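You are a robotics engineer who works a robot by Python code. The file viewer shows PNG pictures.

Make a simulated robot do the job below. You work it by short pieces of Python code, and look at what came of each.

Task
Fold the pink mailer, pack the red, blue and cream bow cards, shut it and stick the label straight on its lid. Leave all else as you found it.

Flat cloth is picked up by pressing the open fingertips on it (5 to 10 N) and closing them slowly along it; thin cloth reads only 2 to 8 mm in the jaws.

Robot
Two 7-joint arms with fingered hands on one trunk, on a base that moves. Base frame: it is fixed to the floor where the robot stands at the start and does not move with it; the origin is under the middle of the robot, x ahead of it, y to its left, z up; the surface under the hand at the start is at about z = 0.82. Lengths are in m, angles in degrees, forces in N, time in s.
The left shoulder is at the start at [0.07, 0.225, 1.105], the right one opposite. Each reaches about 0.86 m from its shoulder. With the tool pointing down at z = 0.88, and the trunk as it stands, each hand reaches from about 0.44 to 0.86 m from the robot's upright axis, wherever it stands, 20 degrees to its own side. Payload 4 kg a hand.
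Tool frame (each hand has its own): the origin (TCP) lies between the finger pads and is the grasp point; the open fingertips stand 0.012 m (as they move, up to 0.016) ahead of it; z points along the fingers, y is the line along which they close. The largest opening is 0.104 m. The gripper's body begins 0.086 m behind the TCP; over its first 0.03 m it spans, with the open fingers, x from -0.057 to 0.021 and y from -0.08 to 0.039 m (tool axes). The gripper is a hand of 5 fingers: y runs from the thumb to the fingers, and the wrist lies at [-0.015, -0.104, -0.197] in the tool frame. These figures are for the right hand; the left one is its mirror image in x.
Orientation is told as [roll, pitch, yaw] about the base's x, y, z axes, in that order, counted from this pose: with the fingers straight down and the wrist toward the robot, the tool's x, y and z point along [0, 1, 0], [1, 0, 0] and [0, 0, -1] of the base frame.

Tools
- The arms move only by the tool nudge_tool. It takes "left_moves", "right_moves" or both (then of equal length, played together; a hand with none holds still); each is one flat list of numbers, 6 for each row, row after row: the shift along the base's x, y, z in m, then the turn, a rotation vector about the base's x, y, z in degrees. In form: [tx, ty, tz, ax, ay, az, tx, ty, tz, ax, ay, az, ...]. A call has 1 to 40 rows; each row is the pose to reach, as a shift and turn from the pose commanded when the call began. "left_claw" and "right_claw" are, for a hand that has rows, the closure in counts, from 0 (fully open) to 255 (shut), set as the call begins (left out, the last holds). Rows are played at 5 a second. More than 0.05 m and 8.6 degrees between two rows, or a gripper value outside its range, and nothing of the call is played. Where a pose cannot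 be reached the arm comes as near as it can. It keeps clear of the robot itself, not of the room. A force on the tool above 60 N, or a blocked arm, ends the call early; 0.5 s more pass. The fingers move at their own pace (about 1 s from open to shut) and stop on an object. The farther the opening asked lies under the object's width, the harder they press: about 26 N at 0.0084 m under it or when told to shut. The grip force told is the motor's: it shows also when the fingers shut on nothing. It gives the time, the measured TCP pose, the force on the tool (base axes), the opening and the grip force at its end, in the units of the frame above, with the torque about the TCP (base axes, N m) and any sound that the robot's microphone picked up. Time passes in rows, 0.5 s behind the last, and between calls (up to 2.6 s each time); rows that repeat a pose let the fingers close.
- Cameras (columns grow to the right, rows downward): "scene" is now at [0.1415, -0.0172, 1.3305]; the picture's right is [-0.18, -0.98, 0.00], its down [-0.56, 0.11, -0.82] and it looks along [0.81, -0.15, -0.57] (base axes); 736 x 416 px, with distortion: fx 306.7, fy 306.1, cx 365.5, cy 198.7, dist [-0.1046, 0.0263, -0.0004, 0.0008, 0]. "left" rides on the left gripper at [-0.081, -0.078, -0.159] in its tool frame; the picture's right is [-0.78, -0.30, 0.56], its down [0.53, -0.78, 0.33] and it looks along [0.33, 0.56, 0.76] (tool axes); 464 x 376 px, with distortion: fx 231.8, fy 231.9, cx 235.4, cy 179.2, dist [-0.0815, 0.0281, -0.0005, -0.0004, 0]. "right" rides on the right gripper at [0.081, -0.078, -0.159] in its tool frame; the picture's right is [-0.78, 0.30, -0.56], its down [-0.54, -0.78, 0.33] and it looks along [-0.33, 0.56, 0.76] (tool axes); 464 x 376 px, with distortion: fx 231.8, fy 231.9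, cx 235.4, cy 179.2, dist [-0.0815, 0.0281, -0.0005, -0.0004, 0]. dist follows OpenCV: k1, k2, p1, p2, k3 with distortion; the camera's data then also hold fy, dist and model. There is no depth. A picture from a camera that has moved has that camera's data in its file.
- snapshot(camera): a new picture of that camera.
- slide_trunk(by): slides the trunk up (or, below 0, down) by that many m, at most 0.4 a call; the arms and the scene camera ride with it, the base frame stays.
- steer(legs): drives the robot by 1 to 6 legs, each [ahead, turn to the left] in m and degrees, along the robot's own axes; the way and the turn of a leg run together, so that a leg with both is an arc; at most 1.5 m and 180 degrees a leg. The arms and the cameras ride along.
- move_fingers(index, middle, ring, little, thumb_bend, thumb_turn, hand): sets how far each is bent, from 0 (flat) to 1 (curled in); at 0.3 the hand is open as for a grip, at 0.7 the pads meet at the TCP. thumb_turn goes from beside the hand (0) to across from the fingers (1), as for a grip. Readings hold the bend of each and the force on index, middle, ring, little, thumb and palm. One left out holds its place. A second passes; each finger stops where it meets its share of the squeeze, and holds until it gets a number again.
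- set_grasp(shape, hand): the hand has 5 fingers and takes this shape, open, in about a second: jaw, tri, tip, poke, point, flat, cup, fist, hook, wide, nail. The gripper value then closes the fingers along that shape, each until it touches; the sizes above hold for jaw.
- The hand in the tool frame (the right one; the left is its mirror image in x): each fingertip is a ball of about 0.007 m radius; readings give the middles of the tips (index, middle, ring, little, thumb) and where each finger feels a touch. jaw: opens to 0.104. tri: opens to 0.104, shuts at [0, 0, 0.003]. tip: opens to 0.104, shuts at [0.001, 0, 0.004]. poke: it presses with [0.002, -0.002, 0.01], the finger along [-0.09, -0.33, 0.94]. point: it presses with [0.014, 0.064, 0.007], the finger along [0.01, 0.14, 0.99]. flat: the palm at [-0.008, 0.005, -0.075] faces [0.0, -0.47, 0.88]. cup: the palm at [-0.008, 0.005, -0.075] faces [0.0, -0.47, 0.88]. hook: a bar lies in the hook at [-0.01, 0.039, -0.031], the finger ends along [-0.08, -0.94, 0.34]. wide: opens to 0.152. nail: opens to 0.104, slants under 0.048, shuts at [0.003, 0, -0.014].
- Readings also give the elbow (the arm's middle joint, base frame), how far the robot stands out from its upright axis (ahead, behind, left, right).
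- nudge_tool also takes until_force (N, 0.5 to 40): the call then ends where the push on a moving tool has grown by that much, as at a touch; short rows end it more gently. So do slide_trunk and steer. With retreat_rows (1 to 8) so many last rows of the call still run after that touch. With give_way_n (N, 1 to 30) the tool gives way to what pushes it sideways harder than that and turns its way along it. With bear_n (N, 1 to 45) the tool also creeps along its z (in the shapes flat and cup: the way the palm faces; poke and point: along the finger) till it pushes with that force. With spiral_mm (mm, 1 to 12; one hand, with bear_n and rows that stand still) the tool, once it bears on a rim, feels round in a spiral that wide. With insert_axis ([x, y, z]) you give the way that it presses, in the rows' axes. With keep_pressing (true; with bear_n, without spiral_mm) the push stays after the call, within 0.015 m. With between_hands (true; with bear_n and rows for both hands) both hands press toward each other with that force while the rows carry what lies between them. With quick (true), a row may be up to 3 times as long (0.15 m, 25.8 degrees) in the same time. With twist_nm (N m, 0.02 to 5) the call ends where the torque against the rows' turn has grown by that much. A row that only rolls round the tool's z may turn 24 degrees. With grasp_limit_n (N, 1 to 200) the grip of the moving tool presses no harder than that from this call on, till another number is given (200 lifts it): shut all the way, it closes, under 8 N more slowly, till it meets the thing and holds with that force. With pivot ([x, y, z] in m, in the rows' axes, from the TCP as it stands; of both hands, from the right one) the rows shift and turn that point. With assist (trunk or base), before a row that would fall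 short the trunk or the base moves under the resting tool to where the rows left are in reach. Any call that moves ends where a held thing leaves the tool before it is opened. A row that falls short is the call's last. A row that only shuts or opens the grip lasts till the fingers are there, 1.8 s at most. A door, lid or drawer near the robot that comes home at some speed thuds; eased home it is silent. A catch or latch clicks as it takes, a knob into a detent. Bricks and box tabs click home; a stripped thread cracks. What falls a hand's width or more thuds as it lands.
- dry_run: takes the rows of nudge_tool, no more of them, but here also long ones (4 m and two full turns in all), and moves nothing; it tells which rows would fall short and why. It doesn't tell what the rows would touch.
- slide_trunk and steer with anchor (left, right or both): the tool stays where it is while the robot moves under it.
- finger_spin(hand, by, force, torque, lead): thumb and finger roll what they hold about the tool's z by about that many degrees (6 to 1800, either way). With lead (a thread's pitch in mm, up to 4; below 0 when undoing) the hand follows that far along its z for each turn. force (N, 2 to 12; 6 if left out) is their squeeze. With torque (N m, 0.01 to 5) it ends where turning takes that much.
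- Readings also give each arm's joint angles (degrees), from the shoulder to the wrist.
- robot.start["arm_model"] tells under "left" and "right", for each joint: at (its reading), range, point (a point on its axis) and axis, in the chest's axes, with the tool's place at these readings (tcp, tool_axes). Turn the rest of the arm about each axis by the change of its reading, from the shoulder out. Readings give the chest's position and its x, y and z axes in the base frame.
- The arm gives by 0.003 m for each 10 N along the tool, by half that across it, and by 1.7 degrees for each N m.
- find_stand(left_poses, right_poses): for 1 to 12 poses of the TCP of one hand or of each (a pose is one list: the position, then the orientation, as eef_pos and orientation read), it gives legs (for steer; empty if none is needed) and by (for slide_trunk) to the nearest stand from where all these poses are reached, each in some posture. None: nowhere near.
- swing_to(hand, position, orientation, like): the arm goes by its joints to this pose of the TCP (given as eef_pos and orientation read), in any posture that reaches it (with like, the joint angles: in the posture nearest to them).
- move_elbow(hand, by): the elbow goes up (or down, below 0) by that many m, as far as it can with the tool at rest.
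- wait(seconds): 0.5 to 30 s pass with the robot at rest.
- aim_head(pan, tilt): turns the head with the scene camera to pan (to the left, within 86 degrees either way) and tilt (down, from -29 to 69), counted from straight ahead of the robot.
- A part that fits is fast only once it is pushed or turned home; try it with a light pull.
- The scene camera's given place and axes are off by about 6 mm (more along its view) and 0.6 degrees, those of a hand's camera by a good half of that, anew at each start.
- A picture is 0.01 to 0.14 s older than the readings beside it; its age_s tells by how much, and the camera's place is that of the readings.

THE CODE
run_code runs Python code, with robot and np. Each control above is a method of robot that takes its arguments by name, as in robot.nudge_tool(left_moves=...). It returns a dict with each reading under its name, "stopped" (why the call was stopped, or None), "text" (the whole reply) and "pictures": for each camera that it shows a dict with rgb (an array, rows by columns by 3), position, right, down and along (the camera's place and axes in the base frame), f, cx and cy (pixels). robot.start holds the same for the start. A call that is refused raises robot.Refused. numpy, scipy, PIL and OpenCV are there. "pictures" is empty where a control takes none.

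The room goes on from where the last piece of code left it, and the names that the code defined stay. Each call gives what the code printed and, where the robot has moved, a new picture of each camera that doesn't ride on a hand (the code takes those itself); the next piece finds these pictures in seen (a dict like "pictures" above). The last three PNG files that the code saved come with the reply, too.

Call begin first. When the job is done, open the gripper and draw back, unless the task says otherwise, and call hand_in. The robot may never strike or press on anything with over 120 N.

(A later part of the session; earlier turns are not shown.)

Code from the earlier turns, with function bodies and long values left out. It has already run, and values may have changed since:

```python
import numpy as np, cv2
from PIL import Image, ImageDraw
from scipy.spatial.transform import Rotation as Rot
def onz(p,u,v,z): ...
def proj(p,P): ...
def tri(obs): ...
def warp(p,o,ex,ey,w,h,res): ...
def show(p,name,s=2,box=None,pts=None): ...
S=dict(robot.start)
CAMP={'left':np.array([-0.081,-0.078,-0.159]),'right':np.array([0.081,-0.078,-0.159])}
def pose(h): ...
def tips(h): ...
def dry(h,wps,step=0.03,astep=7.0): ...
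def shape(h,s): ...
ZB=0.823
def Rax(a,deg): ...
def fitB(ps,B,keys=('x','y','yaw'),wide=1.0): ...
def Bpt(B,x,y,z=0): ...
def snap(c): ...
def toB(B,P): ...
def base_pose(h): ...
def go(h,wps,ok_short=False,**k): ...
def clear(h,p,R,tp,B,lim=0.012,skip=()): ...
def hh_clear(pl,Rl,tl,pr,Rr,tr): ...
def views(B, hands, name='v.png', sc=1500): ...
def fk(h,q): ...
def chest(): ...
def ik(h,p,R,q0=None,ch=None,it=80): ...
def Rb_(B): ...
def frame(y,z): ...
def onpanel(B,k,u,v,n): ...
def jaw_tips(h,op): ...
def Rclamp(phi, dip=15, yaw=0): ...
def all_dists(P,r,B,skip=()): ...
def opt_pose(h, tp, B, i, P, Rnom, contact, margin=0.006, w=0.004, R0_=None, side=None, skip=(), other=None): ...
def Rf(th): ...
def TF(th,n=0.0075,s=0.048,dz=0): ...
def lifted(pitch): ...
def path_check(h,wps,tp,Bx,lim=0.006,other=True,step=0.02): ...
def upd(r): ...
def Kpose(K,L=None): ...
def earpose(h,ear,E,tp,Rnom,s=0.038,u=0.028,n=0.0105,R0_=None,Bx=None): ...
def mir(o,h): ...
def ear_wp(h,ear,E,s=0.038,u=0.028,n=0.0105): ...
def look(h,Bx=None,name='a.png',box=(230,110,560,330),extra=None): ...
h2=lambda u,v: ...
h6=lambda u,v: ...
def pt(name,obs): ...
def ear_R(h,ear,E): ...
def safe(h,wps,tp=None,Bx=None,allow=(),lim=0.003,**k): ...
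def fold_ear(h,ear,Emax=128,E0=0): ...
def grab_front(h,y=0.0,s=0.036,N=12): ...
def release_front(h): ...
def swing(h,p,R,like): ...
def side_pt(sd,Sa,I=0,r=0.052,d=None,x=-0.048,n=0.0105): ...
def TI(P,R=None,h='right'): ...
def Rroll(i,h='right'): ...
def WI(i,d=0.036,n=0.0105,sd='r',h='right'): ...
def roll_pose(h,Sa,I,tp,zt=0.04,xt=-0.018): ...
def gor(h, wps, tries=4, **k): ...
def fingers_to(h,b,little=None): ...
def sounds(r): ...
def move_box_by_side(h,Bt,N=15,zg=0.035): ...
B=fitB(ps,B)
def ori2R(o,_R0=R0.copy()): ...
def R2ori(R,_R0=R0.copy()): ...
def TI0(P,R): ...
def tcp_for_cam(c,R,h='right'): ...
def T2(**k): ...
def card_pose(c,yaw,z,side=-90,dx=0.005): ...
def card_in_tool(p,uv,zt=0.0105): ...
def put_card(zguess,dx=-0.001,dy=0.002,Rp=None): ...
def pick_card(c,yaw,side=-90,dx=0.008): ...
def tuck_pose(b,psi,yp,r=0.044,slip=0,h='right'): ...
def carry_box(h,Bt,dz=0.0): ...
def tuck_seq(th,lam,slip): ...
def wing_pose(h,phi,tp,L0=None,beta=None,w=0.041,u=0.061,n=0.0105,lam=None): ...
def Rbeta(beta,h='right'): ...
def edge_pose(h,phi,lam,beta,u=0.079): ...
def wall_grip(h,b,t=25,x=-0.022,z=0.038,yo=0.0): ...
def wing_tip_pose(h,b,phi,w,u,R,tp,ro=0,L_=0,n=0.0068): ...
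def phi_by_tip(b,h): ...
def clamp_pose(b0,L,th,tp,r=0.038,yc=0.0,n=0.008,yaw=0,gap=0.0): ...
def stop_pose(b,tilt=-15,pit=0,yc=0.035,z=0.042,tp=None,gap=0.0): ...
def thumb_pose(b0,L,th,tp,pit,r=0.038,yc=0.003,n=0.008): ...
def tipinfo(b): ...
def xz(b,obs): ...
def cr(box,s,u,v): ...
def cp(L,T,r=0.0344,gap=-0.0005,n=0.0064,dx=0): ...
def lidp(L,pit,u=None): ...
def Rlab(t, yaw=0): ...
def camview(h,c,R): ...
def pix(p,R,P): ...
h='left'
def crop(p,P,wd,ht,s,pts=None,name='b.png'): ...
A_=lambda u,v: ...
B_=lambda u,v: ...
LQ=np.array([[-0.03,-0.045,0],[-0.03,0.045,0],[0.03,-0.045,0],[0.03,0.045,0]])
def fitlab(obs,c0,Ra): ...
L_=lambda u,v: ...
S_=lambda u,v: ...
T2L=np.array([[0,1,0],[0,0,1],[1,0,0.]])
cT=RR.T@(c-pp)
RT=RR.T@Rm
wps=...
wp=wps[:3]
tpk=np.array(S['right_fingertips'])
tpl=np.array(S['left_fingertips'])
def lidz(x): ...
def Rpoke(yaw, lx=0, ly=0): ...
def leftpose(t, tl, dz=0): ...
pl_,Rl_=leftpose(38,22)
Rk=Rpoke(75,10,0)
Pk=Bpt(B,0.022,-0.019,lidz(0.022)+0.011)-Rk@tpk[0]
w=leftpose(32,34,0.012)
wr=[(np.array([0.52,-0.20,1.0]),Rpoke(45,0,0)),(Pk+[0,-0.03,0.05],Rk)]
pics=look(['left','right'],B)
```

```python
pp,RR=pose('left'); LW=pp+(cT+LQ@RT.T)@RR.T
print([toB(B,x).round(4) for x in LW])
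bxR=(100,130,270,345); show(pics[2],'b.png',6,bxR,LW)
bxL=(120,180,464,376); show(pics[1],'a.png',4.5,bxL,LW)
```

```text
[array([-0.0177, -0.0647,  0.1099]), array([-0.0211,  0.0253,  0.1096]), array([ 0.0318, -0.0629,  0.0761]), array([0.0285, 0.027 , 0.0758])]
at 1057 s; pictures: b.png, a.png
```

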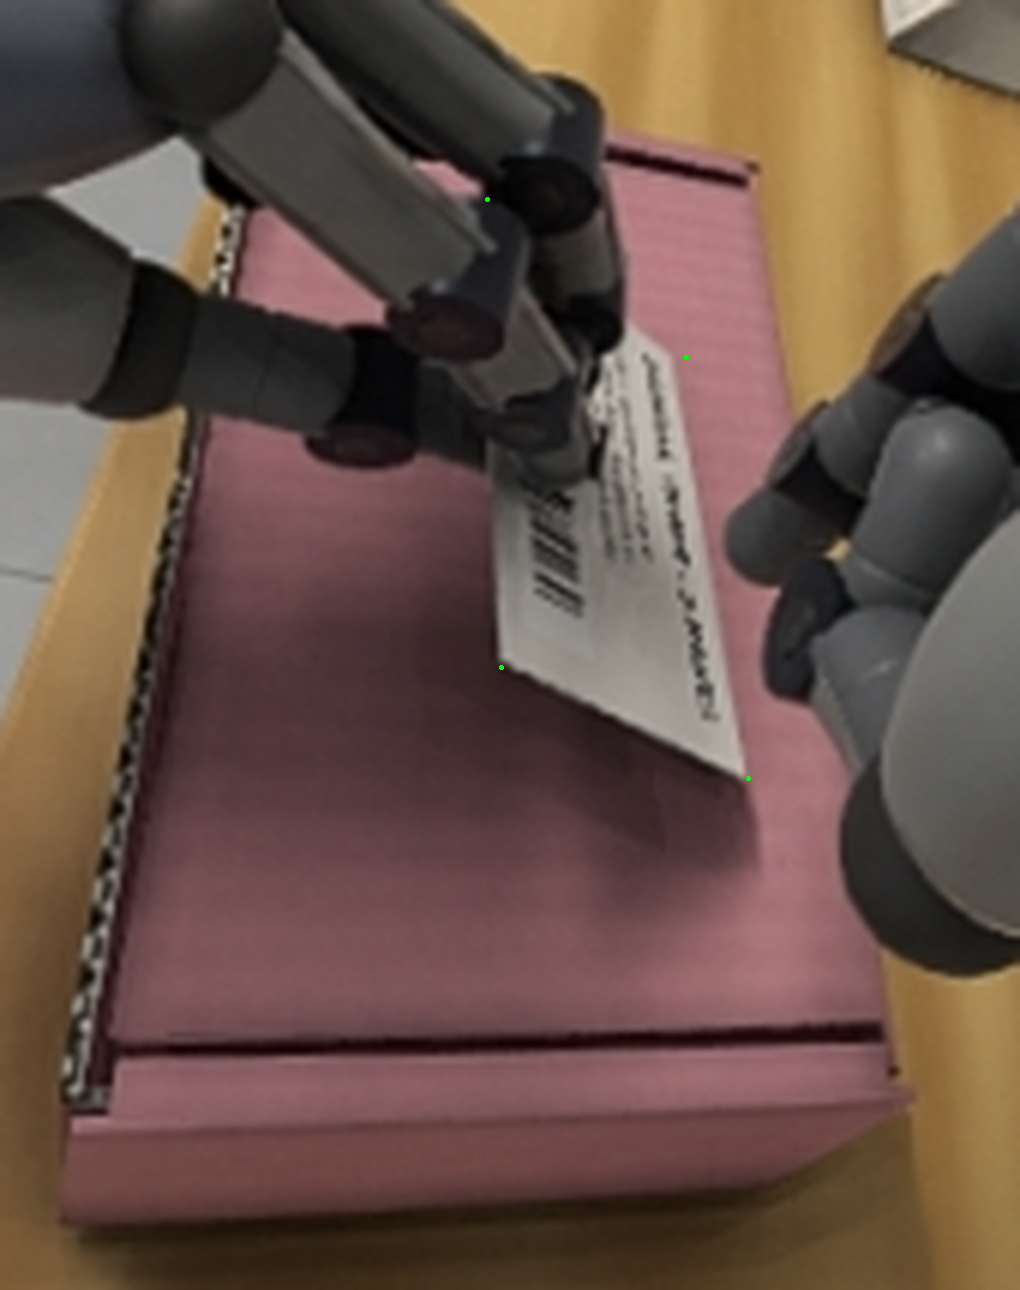

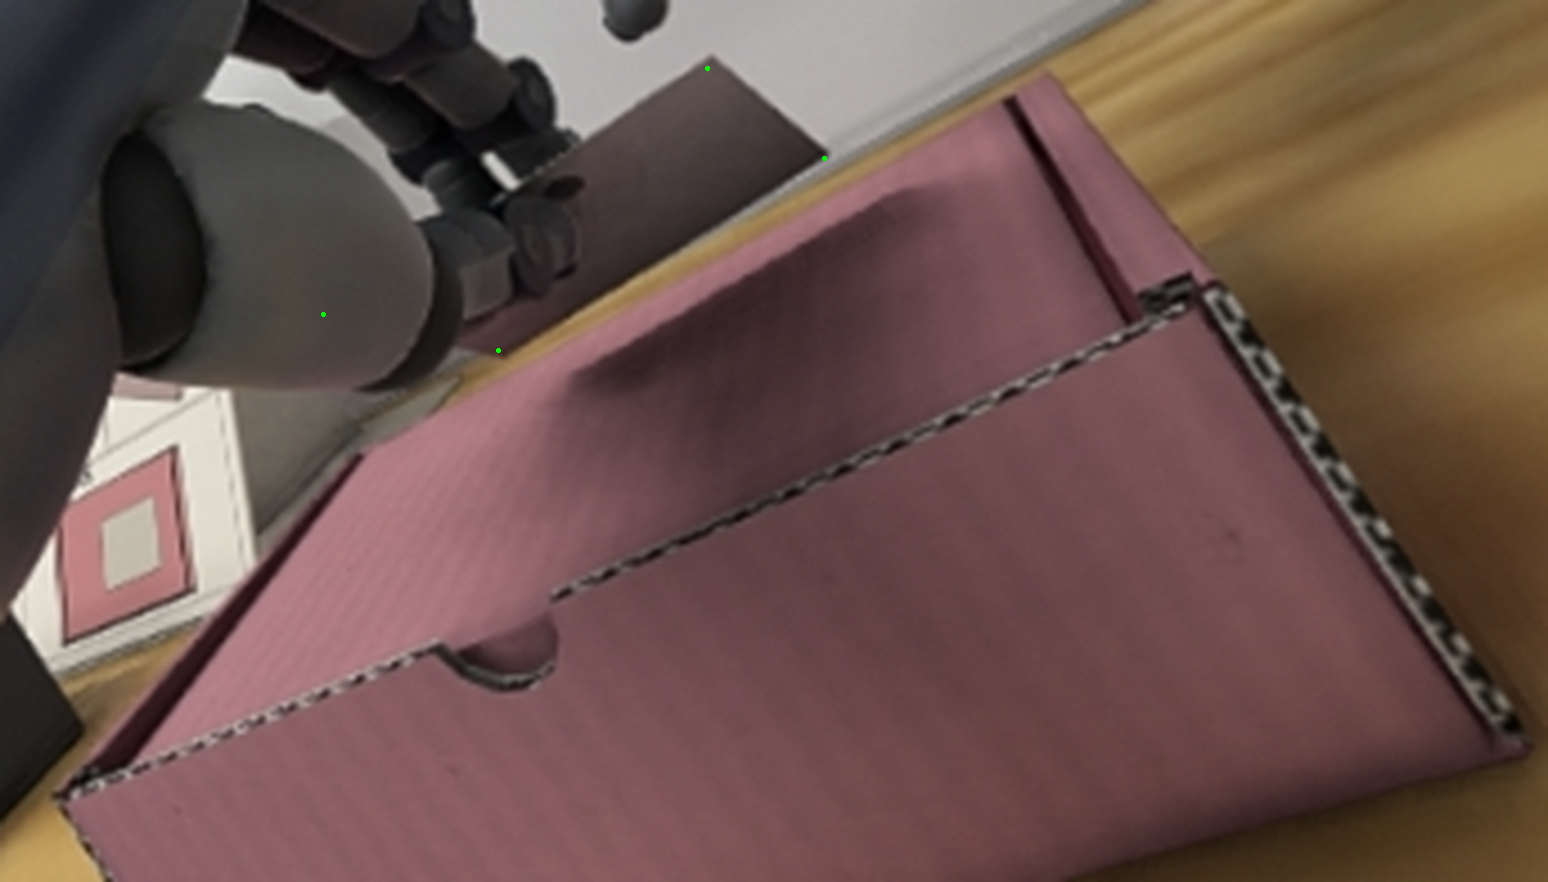

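```python
L_=lambda u,v:(pics[1],*cr(bxL,4.5,u,v)); R_=lambda u,v:(pics[2],*cr(bxR,6,u,v))
Q={}
for n,o in [('nearR',[L_(712,56),R_(501,662)]),('farR',[L_(828,154),R_(749,783)]),('farL',[L_(502,357),R_(671,358)]),('lidBR',[L_(1003,102),R_(880,1023)]),('lidBL',[L_(362,458),R_(750,188)]),('wallBR',[L_(1045,72),R_(912,1097)]),('wallFR',[L_(1222,283),R_(72,1120)])]:
    X,e=tri(o); Q[n]=X; print(n,toB(B,X).round(4),np.round(e,1))
def ang(a,b): d=toB(B,b)-toB(B,a); return np.degrees(np.arctan2(-d[0],d[1])).round(2), np.linalg.norm(d).round(4)
print('far edge',ang(Q['farR'],Q['farL']),'lid back',ang(Q['lidBR'],Q['lidBL']))
# single-camera check on horizontal planes
for nm,a,b,z in [('label far',(749,783),(671,358),0.076),('lid back',(880,1023),(750,188),0.064),('lid front',(112,1040),(243,280),0.060),('front wall',(78,1085),(228,230),0.063)]:
    Pa=onz(*R_(*a),ZB+z);Pb=onz(*R_(*b),ZB+z); print(nm,ang(Pa,Pb),toB(B,Pa).round(4),toB(B,Pb).round(4))
```

```text
nearR [-0.0182 -0.0658  0.1117] [1.1 1.1]
farR [ 0.0316 -0.0641  0.0766] [0.1 0.1]
farL [0.0255 0.0261 0.075 ] [0.7 0.6]
lidBR [ 0.0569 -0.0984  0.0614] [0.7 0.7]
lidBL [0.057 0.102 0.061] [0.2 0.2]
wallBR [ 0.0606 -0.1097  0.0615] [0.5 0.5]
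wallFR [-0.0615 -0.1095  0.0617] [3.  2.1]
far edge (np.float64(3.9), np.float64(0.0904)) lid back (np.float64(-0.02), np.float64(0.2004))
label far (np.float64(4.42), np.float64(0.0901)) [ 0.0319 -0.0638  0.076 ] [0.025  0.0261 0.076 ]
lid back (np.float64(0.06), np.float64(0.1965)) [ 0.0557 -0.0984  0.064 ] [0.0554 0.0981 0.064 ]
lid front (np.float64(-0.01), np.float64(0.1396)) [-0.0581 -0.0981  0.06  ] [-0.0581  0.0415  0.06  ]
front wall (np.float64(0.49), np.float64(0.1557)) [-0.0613 -0.1043  0.063 ] [-0.0627  0.0514  0.063 ]
at 1057 s; pictures: none, as the robot has not moved
```

```python
c,Rm=fitlab([(0,L_(712,56)),(2,L_(828,154)),(3,L_(502,357)),(0,R_(501,662)),(2,R_(749,783)),(3,R_(671,358))],LW.mean(0),RR@RT)
cT=RR.T@(c-pp); RT=RR.T@Rm; print(cT.round(4),Rot.from_matrix(T2L.T@RT).as_euler('xyz',degrees=True).round(1))
def lidz(x): return 0.0625+0.03*x
def labpose(tl,dz,x=0.030,y=-0.019):
    Rm=Rb_(B)@Rax([0,1,0],tl); c=Bpt(B,x,y,lidz(x)+dz)-Rm@np.array([0.03,0,0]); R=Rm@RT.T
    return c-R@cT,R
offp=base_pose('left')[0]-pp; offR=base_pose('left')[1]@RR.T; print(offp.round(4),Rot.from_matrix(offR).as_rotvec(degrees=True).round(2))
P,R=labpose(36,0.005); print(P.round(4),R2ori(R))
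r=go('left',[(P+offp,offR@R)],step=0.003,astep=1.5,hold=3)
pics=look(['left','right'],B)
pp,RR=pose('left'); LW=pp+(cT+LQ@RT.T)@RR.T
print([toB(B,x).round(4) for x in LW])
show(pics[2],'b.png',6,bxR,LW); show(pics[1],'a.png',4.5,bxL,LW)
```

```text
res [-0.9  0.1 -0.5 -0.1 -0.4 -0.   0.2  1.3 -0.5 -0.3  0.3  0.9]
[ 0.0001 -0.0012  0.023 ] [-3.1  3.   1.2]
[ 0.0006  0.0002 -0.0013] [-0.45 -0.25 -0.46]
[ 0.5392 -0.0493  0.9226] [  3.41160081 -56.88177073   0.44737111]
t=1058.7 stop=None
 l p=[0.5406 -0.0484 0.9216] o=[2.8 -57.0 0.8] F=[0.2 1.0 0.1] Fm=[0.1 -0.1 -0.1] open=0.0 ff=[4.5, 4.9, 0.0, 0.0, 9.5, 0.0]
   touch [[-0.0093, 0.0006, 0.0036], [0.009, -0.0005, 0.0049], None, None, [0.0001, 0.0003, 0.0027]]
[array([-0.0171, -0.0633,  0.1029]), array([-0.0169,  0.0267,  0.1024]), array([ 0.0315, -0.0636,  0.0677]), array([0.0317, 0.0264, 0.0672])]
at 1059 s; pictures: scene, b.png, a.png
```

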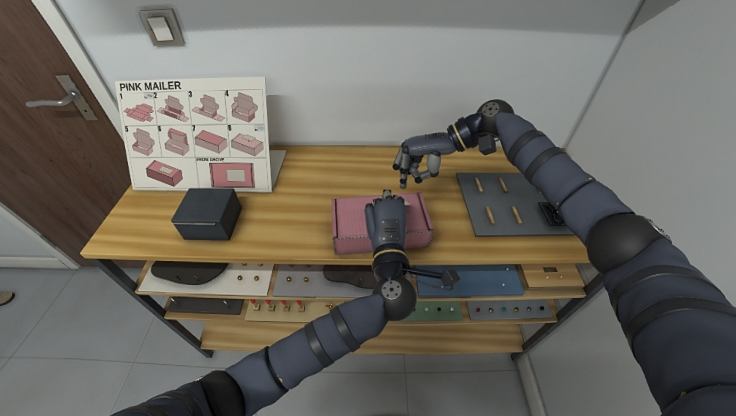

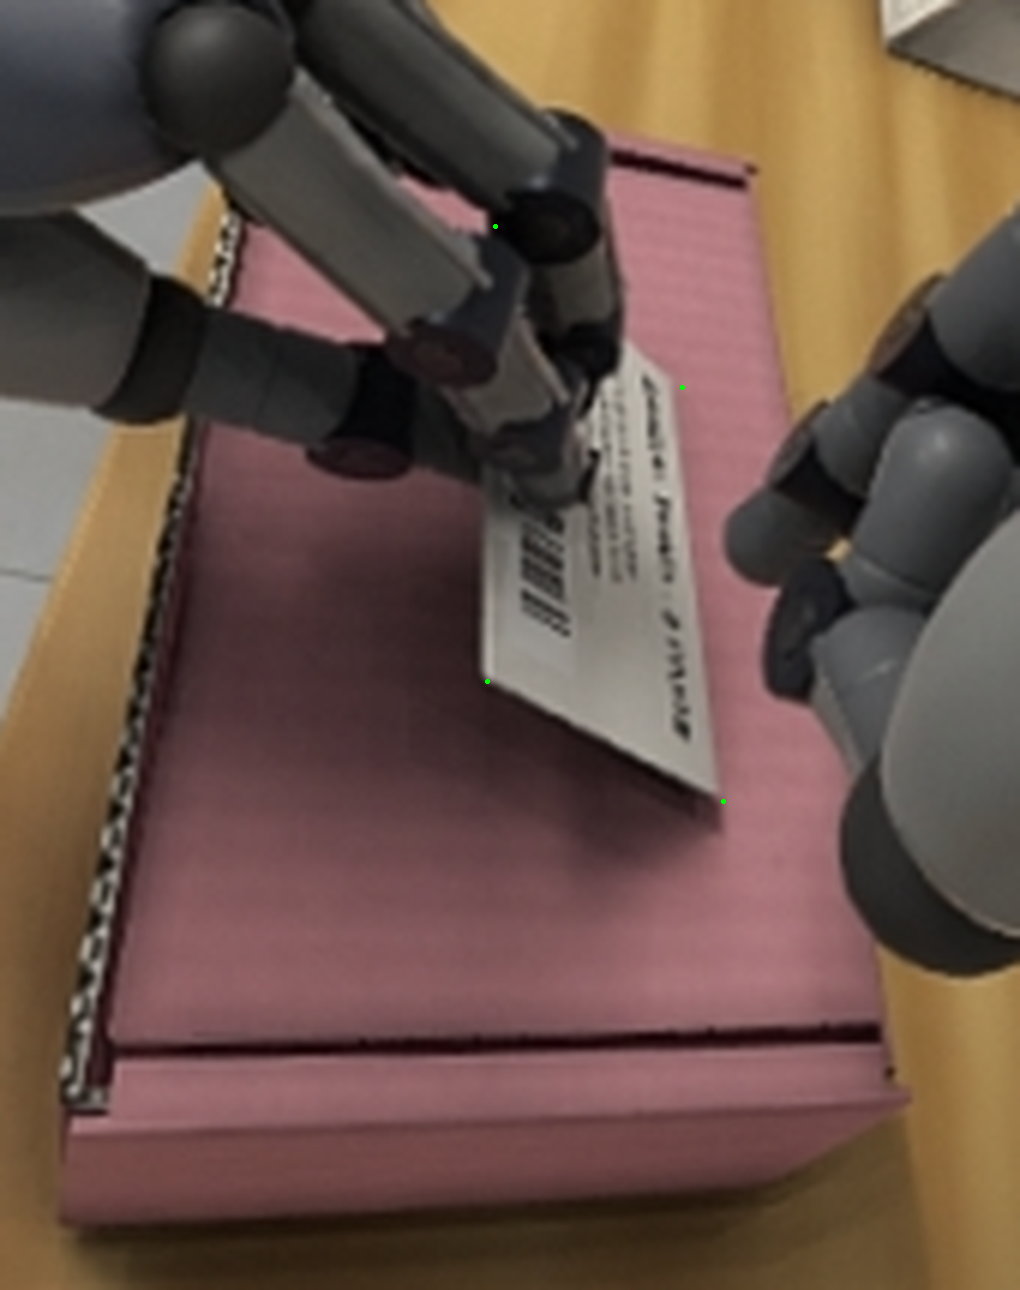

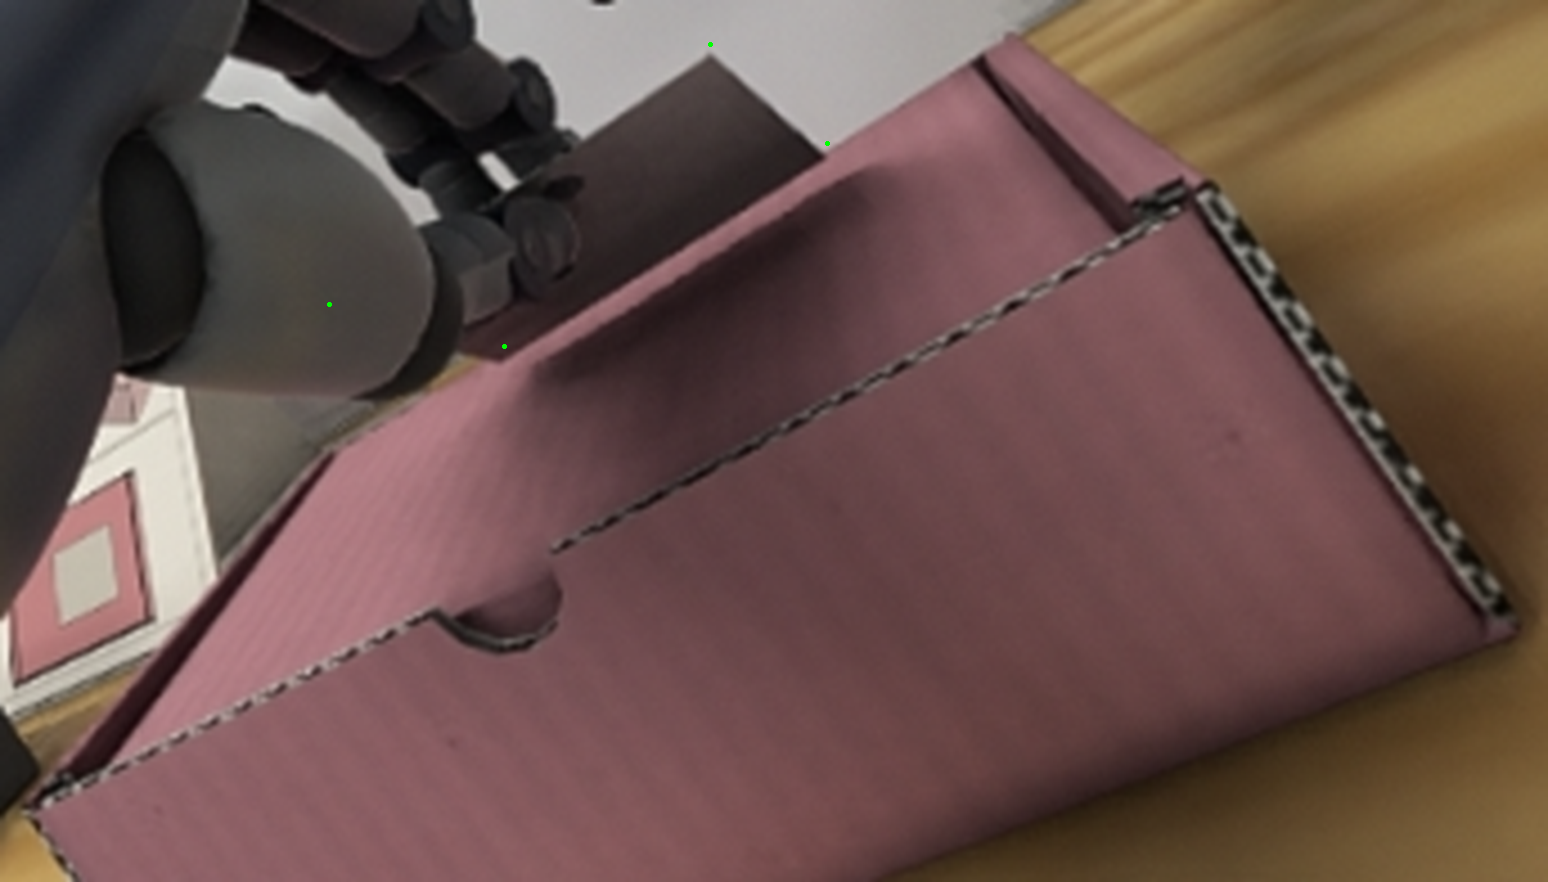

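```python
for z in (0.066,0.068):
    Pa=onz(*R_(719,799),ZB+z);Pb=onz(*R_(674,388),ZB+z); print(ang(Pa,Pb),toB(B,Pa).round(4),toB(B,Pb).round(4))
for nm,a,b,z in [('lid back',(878,1023),(747,188),0.064),('lid front',(112,1040),(243,280),0.060)]:
    Pa=onz(*R_(*a),ZB+z);Pb=onz(*R_(*b),ZB+z); print(nm,ang(Pa,Pb),toB(B,Pa).round(4),toB(B,Pb).round(4))
for n,o in [('nearR',[L_(711,55),R_(485,676)]),('farR',[L_(827,156),R_(719,799)]),('farL',[L_(501,362),R_(674,388)])]:
    X,e=tri(o); print(n,toB(B,X).round(4),np.round(e,1))
print([toB(B,t).round(4) for t in tips('left')[[0,1,4]]])
```

```text
(np.float64(0.73), np.float64(0.0894)) [ 0.0315 -0.0624  0.066 ] [0.0304 0.027  0.066 ]
(np.float64(0.73), np.float64(0.0886)) [ 0.0307 -0.0633  0.068 ] [0.0295 0.0253 0.068 ]
lid back (np.float64(0.08), np.float64(0.1968)) [ 0.0562 -0.0987  0.064 ] [0.0559 0.0981 0.064 ]
lid front (np.float64(-0.14), np.float64(0.1399)) [-0.0576 -0.0982  0.06  ] [-0.0572  0.0418  0.06  ]
nearR [-0.0172 -0.062   0.1015] [0.4 0.3]
farR [ 0.0318 -0.062   0.0654] [0.2 0.2]
farL [0.031  0.0288 0.0644] [0.3 0.3]
[array([-0.0052, -0.0274,  0.1013]), array([-0.0055, -0.0094,  0.0998]), array([-0.012 , -0.0174,  0.0924])]
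at 1059 s; pictures: none, as the robot has not moved
```

```python
p0,Ra=base_pose('left'); gT=np.array([0.0,-0.0003,0.0036]); g0=p0+Ra@gT
E0=Bpt(B,0.031,-0.018,0.0660); gm=toB(B,pose('left')[0]+pose('left')[1]@gT); print(gm.round(4))
rad=np.hypot(0.031-gm[0],gm[2]-0.066); a0=np.degrees(np.arctan2(gm[2]-0.066,0.031-gm[0])); print(rad,a0)
def arc(a,dt=0,dz=-0.0028):
    d=np.array([-0.001-rad*(np.cos(np.radians(a))-np.cos(np.radians(a0))),-0.0005,dz+rad*(np.sin(np.radians(a))-np.sin(np.radians(a0)))])
    R=Rb_(B)@Rax([0,1,0],dt)@Rax([0,0,1],-0.6)@Rb_(B).T@Ra
    return g0+Rb_(B)@d-R@gT,R
r=go('left',[arc(a0,0,-0.001),arc(a0)],step=0.001,hold=2)
r=go('left',[arc(a0-3),arc(a0-6,1)],step=0.001,hold=3,grasp_limit_n=6)
pics=look(['left','right'],B)
show(pics[2],'b.png',6,bxR); show(pics[1],'a.png',4.5,bxL)
```

```text
[-0.0085 -0.018   0.0964]
0.04984361977286858 37.568371264043265
t=1059.9 stop=None
 l p=[0.5388 -0.0492 0.9201] o=[2.8 -57.0 0.4] F=[0.6 0.9 0.9] Fm=[-0.0 0.1 -0.1] open=0.0 ff=[4.5, 4.9, 0.0, 0.0, 9.4, 0.0]
   touch [[-0.0091, 0.0013, 0.0041], [0.0085, -0.0009, 0.004], None, None, [0.0006, -0.0006, 0.003]]
t=1061.8 stop=None
 l p=[0.5357 -0.0490 0.9144] o=[2.7 -56.2 0.4] F=[0.1 -0.6 -1.0] Fm=[0.0 -0.1 0.4] open=0.0 ff=[3.2, 3.1, 0.0, 0.0, 6.3, 0.1]
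   touch [[-0.0088, 0.001, 0.0036], [0.0081, 0.0001, 0.0035], None, None, [0.0014, -0.0003, 0.0023]]
at 1062 s; pictures: scene, b.png, a.png
```

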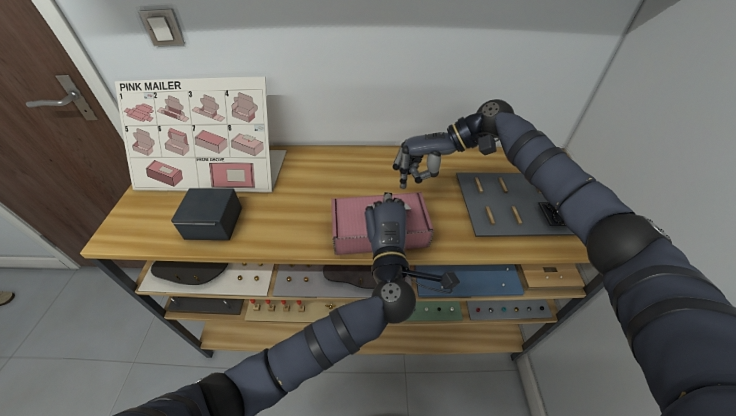

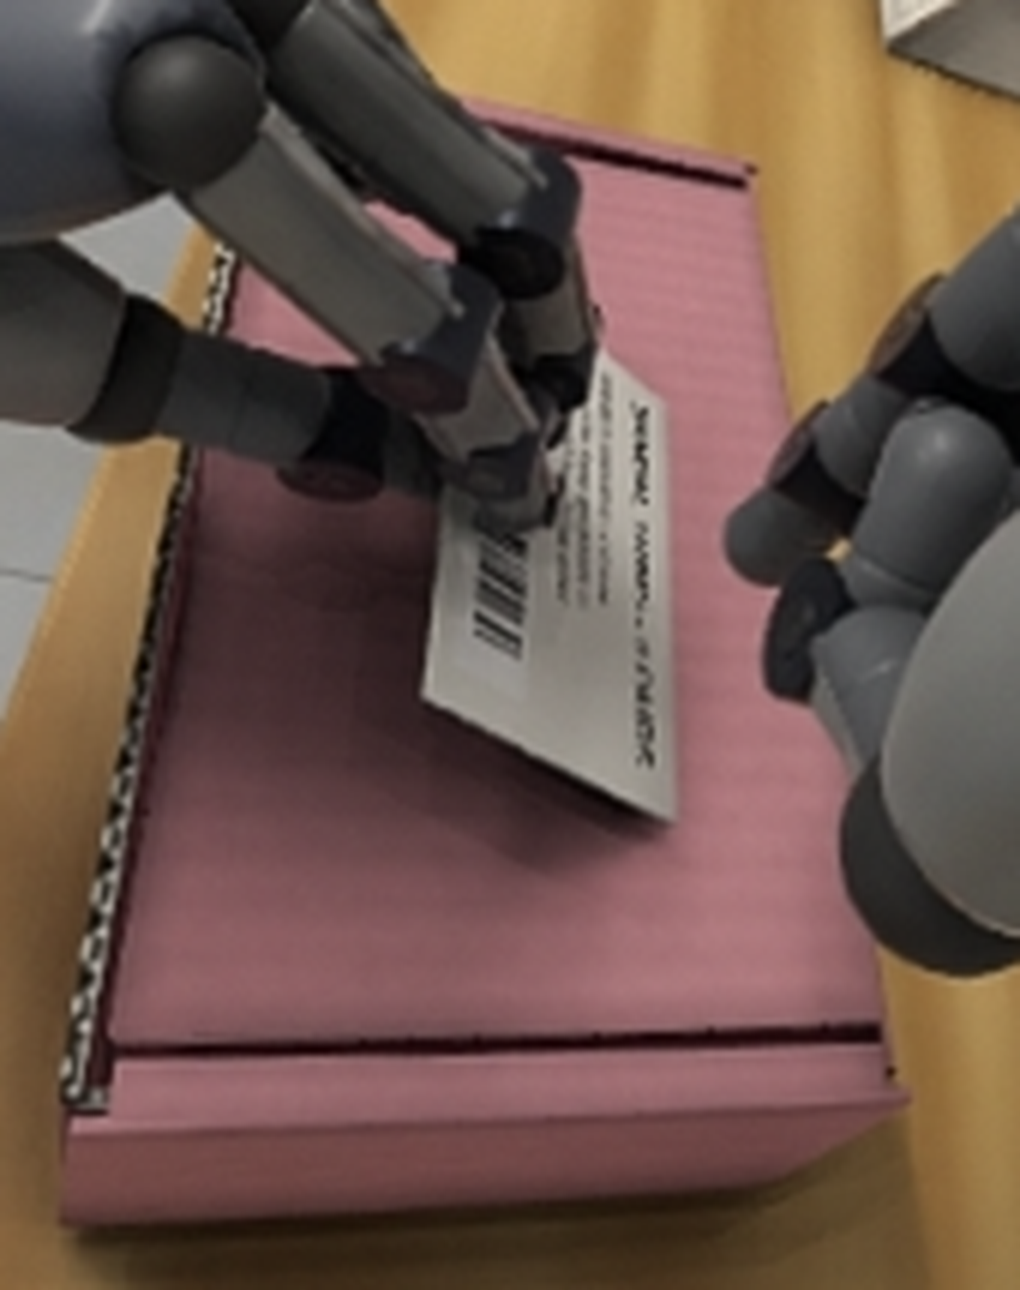

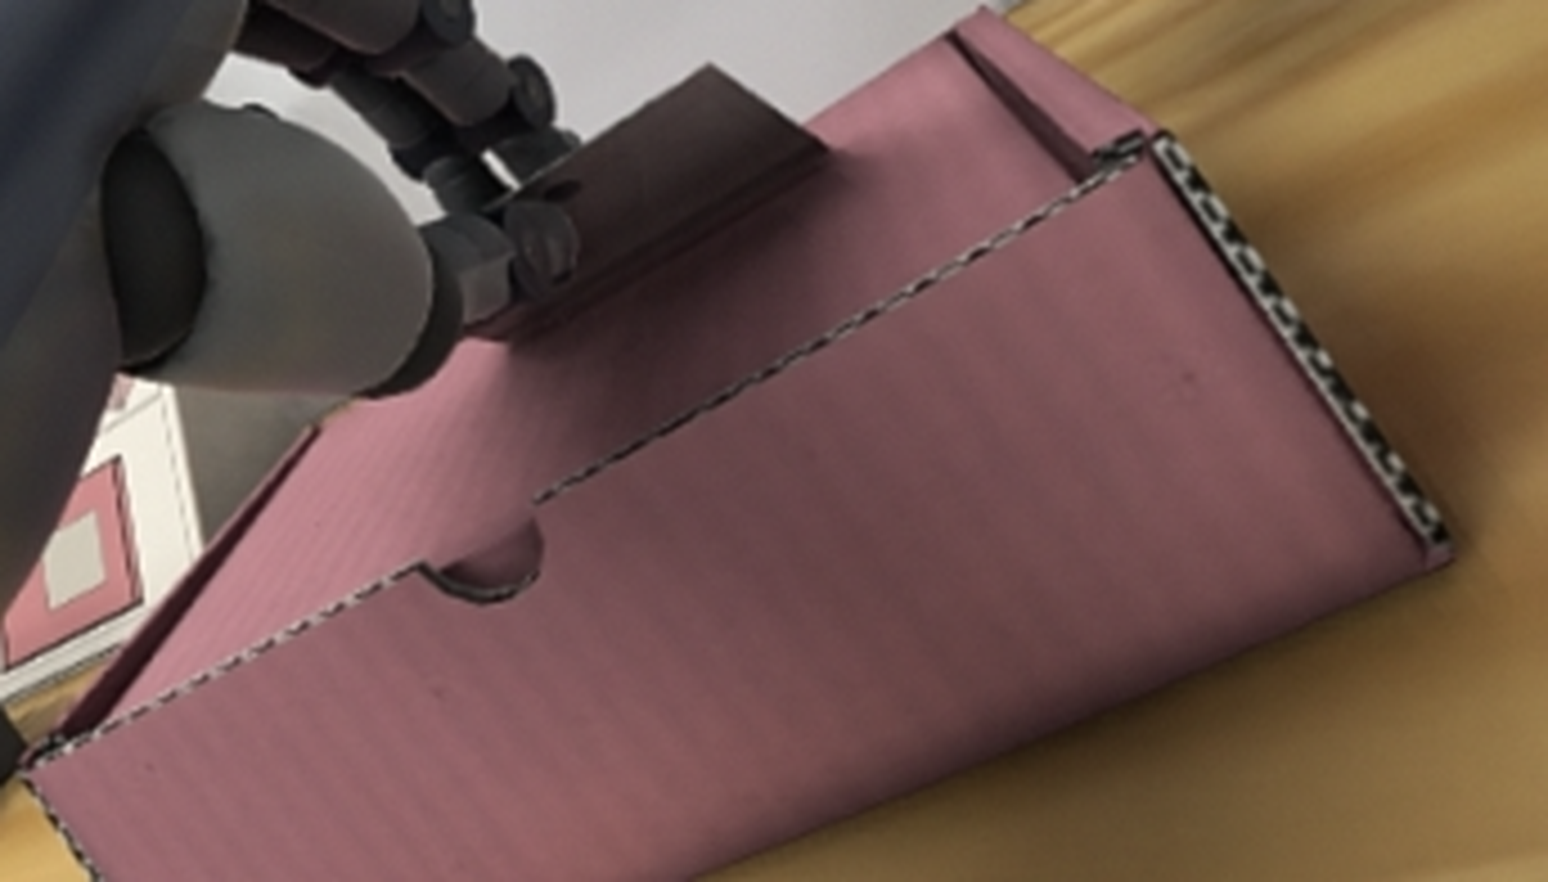

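```python
for z in (0.0635,):
    Pa=onz(*R_(675,823),ZB+z);Pb=onz(*R_(663,402),ZB+z); print(ang(Pa,Pb),toB(B,Pa).round(4),toB(B,Pb).round(4))
for n,o in [('nearR',[L_(709,63),R_(421,693)]),('farR',[L_(829,151),R_(675,823)]),('farL',[L_(505,340),R_(663,402)])]:
    X,e=tri(o); print(n,toB(B,X).round(4),np.round(e,1))
print([toB(B,t).round(4) for t in tips('left')[[0,1,4]]],S['left_fingertips'])
```

```text
(np.float64(-2.81), np.float64(0.0908)) [ 0.0242 -0.0659  0.0635] [0.0286 0.0248 0.0635]
nearR [-0.0249 -0.0621  0.0957] [0.1 0.1]
farR [ 0.0253 -0.0642  0.0609] [0.6 0.6]
farL [0.0288 0.0246 0.0631] [0.4 0.3]
[array([-0.0113, -0.0261,  0.0934]), array([-0.0099, -0.0104,  0.0936]), array([-0.0171, -0.0174,  0.0852])] [[-0.0078, 0.0049, 0.0034], [0.008, 0.005, 0.0039], [0.025, -0.004, -0.065], [0.0367, -0.0046, -0.0705], [0.0003, -0.0056, 0.0028]]
at 1062 s; pictures: none, as the robot has not moved
```

```python
def lidview(p,z=0.0633,res=0.0002,x0=-0.07,x1=0.07,y0=-0.12,y1=0.12):
    Rb=Rb_(B); return warp(p,Bpt(B,x1,y1,z),Rb@[0,-1,0],Rb@[-1,0,0],y1-y0,x1-x0,res)
def faredge(p,ys=np.arange(-0.055,0.0181,0.002),z=0.0633,xr=(0.015,0.042),save=None):
    xs=np.arange(xr[0],xr[1],0.0001); out=[]
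    for y in ys:
        P=np.array([Bpt(B,x,y,z) for x in xs]); q=proj(p,P).astype(np.float32)
        c=cv2.remap(np.ascontiguousarray(p['rgb']),q[None,:,0],q[None,:,1],cv2.INTER_LINEAR)[0].astype(float)
        s=(c[:,0]-c[:,1])/(c[:,0]+1); hi=np.median(s[-25:]); lo=np.percentile(s,15)
        if hi<0.18 or lo>0.12: continue
        i=np.where(s<(hi+lo)/2)[0].max(); out.append((y,xs[i]))
    out=np.array(out); k=np.ones(len(out),bool)
    for _ in range(3):
        f=np.polyfit(out[k,0],out[k,1],1); e=out[:,1]-np.polyval(f,out[:,0]); k=abs(e)<max(2*e[k].std(),0.0003)
    sk=-np.degrees(np.arctan(f[0])); xc=np.polyval(f,-0.019)
    if save: Image.fromarray(lidview(p,z)).save(save)
    print('skew %.2f  x %.4f  n %d sd %.4f'%(sk,xc,k.sum(),e[k].std())); return sk,xc
sk,xc=faredge(pics[2])
def adjust(dyaw=0,dx=0,dy=0,dz=0,dt=0,**k):
    p,R=base_pose('left'); g=p+R@gT; Rn=Rb_(B)@Rax([0,1,0],dt)@Rax([0,0,1],dyaw)@Rb_(B).T@R
    return go('left',[(g+Rb_(B)@np.array([dx,dy,dz])-Rn@gT,Rn)],step=0.001,astep=1,hold=3,**k)
r=adjust(dyaw=-sk,dx=0.0295-xc,dy=-0.0005)
pR=snap('right'); sk,xc=faredge(pR,save='b.png')
```

```text
skew -3.05  x 0.0270  n 29 sd 0.0001
t=1063.3 stop=None
 l p=[0.5400 -0.0499 0.9148] o=[2.7 -56.2 3.1] F=[-0.2 0.8 -0.4] Fm=[-0.4 0.0 0.1] open=0.0 ff=[3.2, 3.0, 0.0, 0.0, 6.1, 0.0]
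   touch [[-0.0088, -0.0002, 0.0034], [0.0081, -0.0004, 0.0043], None, None, [0.0003, 0.0, 0.0033]]
skew -1.24  x 0.0293  n 31 sd 0.0001
at 1063 s; pictures: scene, b.png
```

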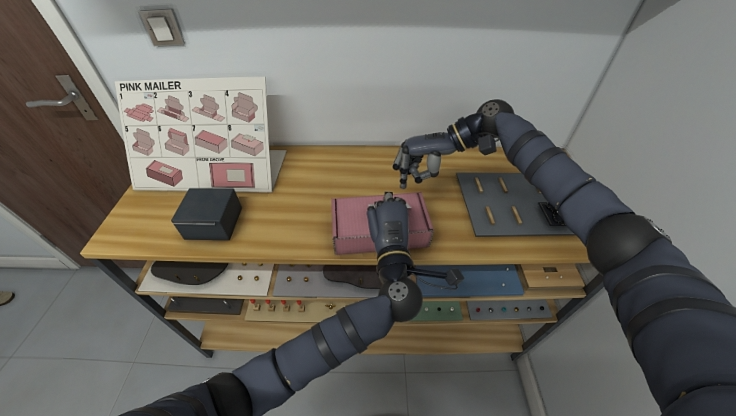

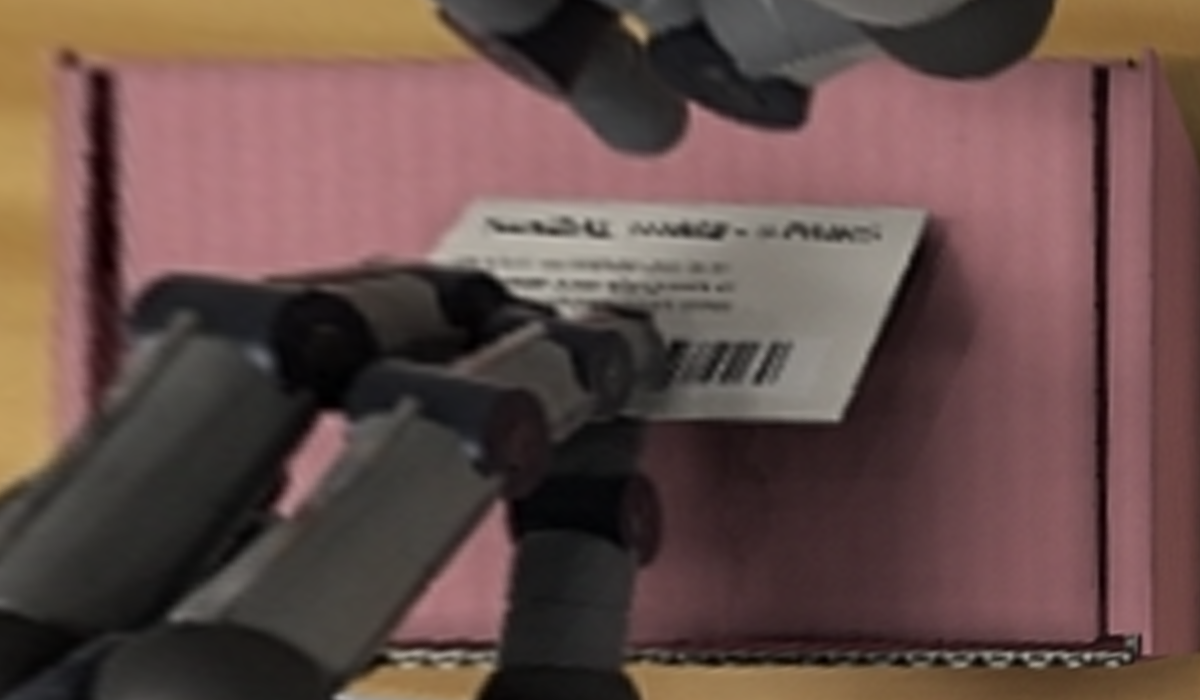

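```python
for i in range(3):
    gm=toB(B,pose('left')[0]+pose('left')[1]@gT); hgt=gm[2]-0.0633
    dxa=-(np.sqrt(0.05**2-(hgt-0.002)**2)-np.sqrt(0.05**2-hgt**2))
    r=adjust(dyaw=-sk*1.2,dx=dxa+(0.0295-xc),dz=-0.002,dt=0.7)
    pR=snap('right'); sk,xc=faredge(pR,save='b.png'); print('  grip height',round(hgt-0.002,4))
    if r['stopped'] or abs(sk)>3: break
pL=snap('left'); show(pL,'a.png',4.5,bxL); show(pR,'c.png',6,bxR)
```

```text
t=1064.6 stop=None
 l p=[0.5385 -0.0508 0.9144] o=[2.9 -55.6 4.6] F=[0.2 0.1 0.5] Fm=[-0.4 -0.2 0.3] open=0.0 ff=[3.3, 3.1, 0.0, 0.0, 6.2, 0.0]
   touch [[-0.0075, -0.0003, 0.0048], [0.0074, 0.0001, 0.0038], None, None, [0.0007, 0.0003, 0.0028]]
skew 0.07  x 0.0301  n 30 sd 0.0001
  grip height 0.0243
t=1065.9 stop=None
 l p=[0.5376 -0.0499 0.9133] o=[2.8 -54.6 4.5] F=[-0.1 -0.4 0.2] Fm=[-0.2 -0.0 0.4] open=0.0 ff=[3.4, 3.1, 0.0, 0.0, 6.2, 0.1]
   touch [[-0.0096, -0.0003, 0.0041], [0.0081, -0.0001, 0.0054], None, None, [-0.0002, -0.0014, 0.0031]]
skew 0.89  x 0.0293  n 29 sd 0.0001
  grip height 0.0238
t=1067.2 stop=None
 l p=[0.5354 -0.0512 0.9102] o=[3.0 -54.2 3.5] F=[-0.3 0.1 0.7] Fm=[0.1 0.4 0.7] open=0.0 ff=[2.5, 3.6, 0.0, 0.0, 5.6, 0.1]
   touch [[-0.0081, 0.0013, 0.0042], [0.0085, -0.0007, 0.0055], None, None, [-0.0002, 0.0, 0.0021]]
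skew 1.33  x 0.0294  n 29 sd 0.0001
  grip height 0.0227
at 1067 s; pictures: scene, b.png, a.png, c.png
```

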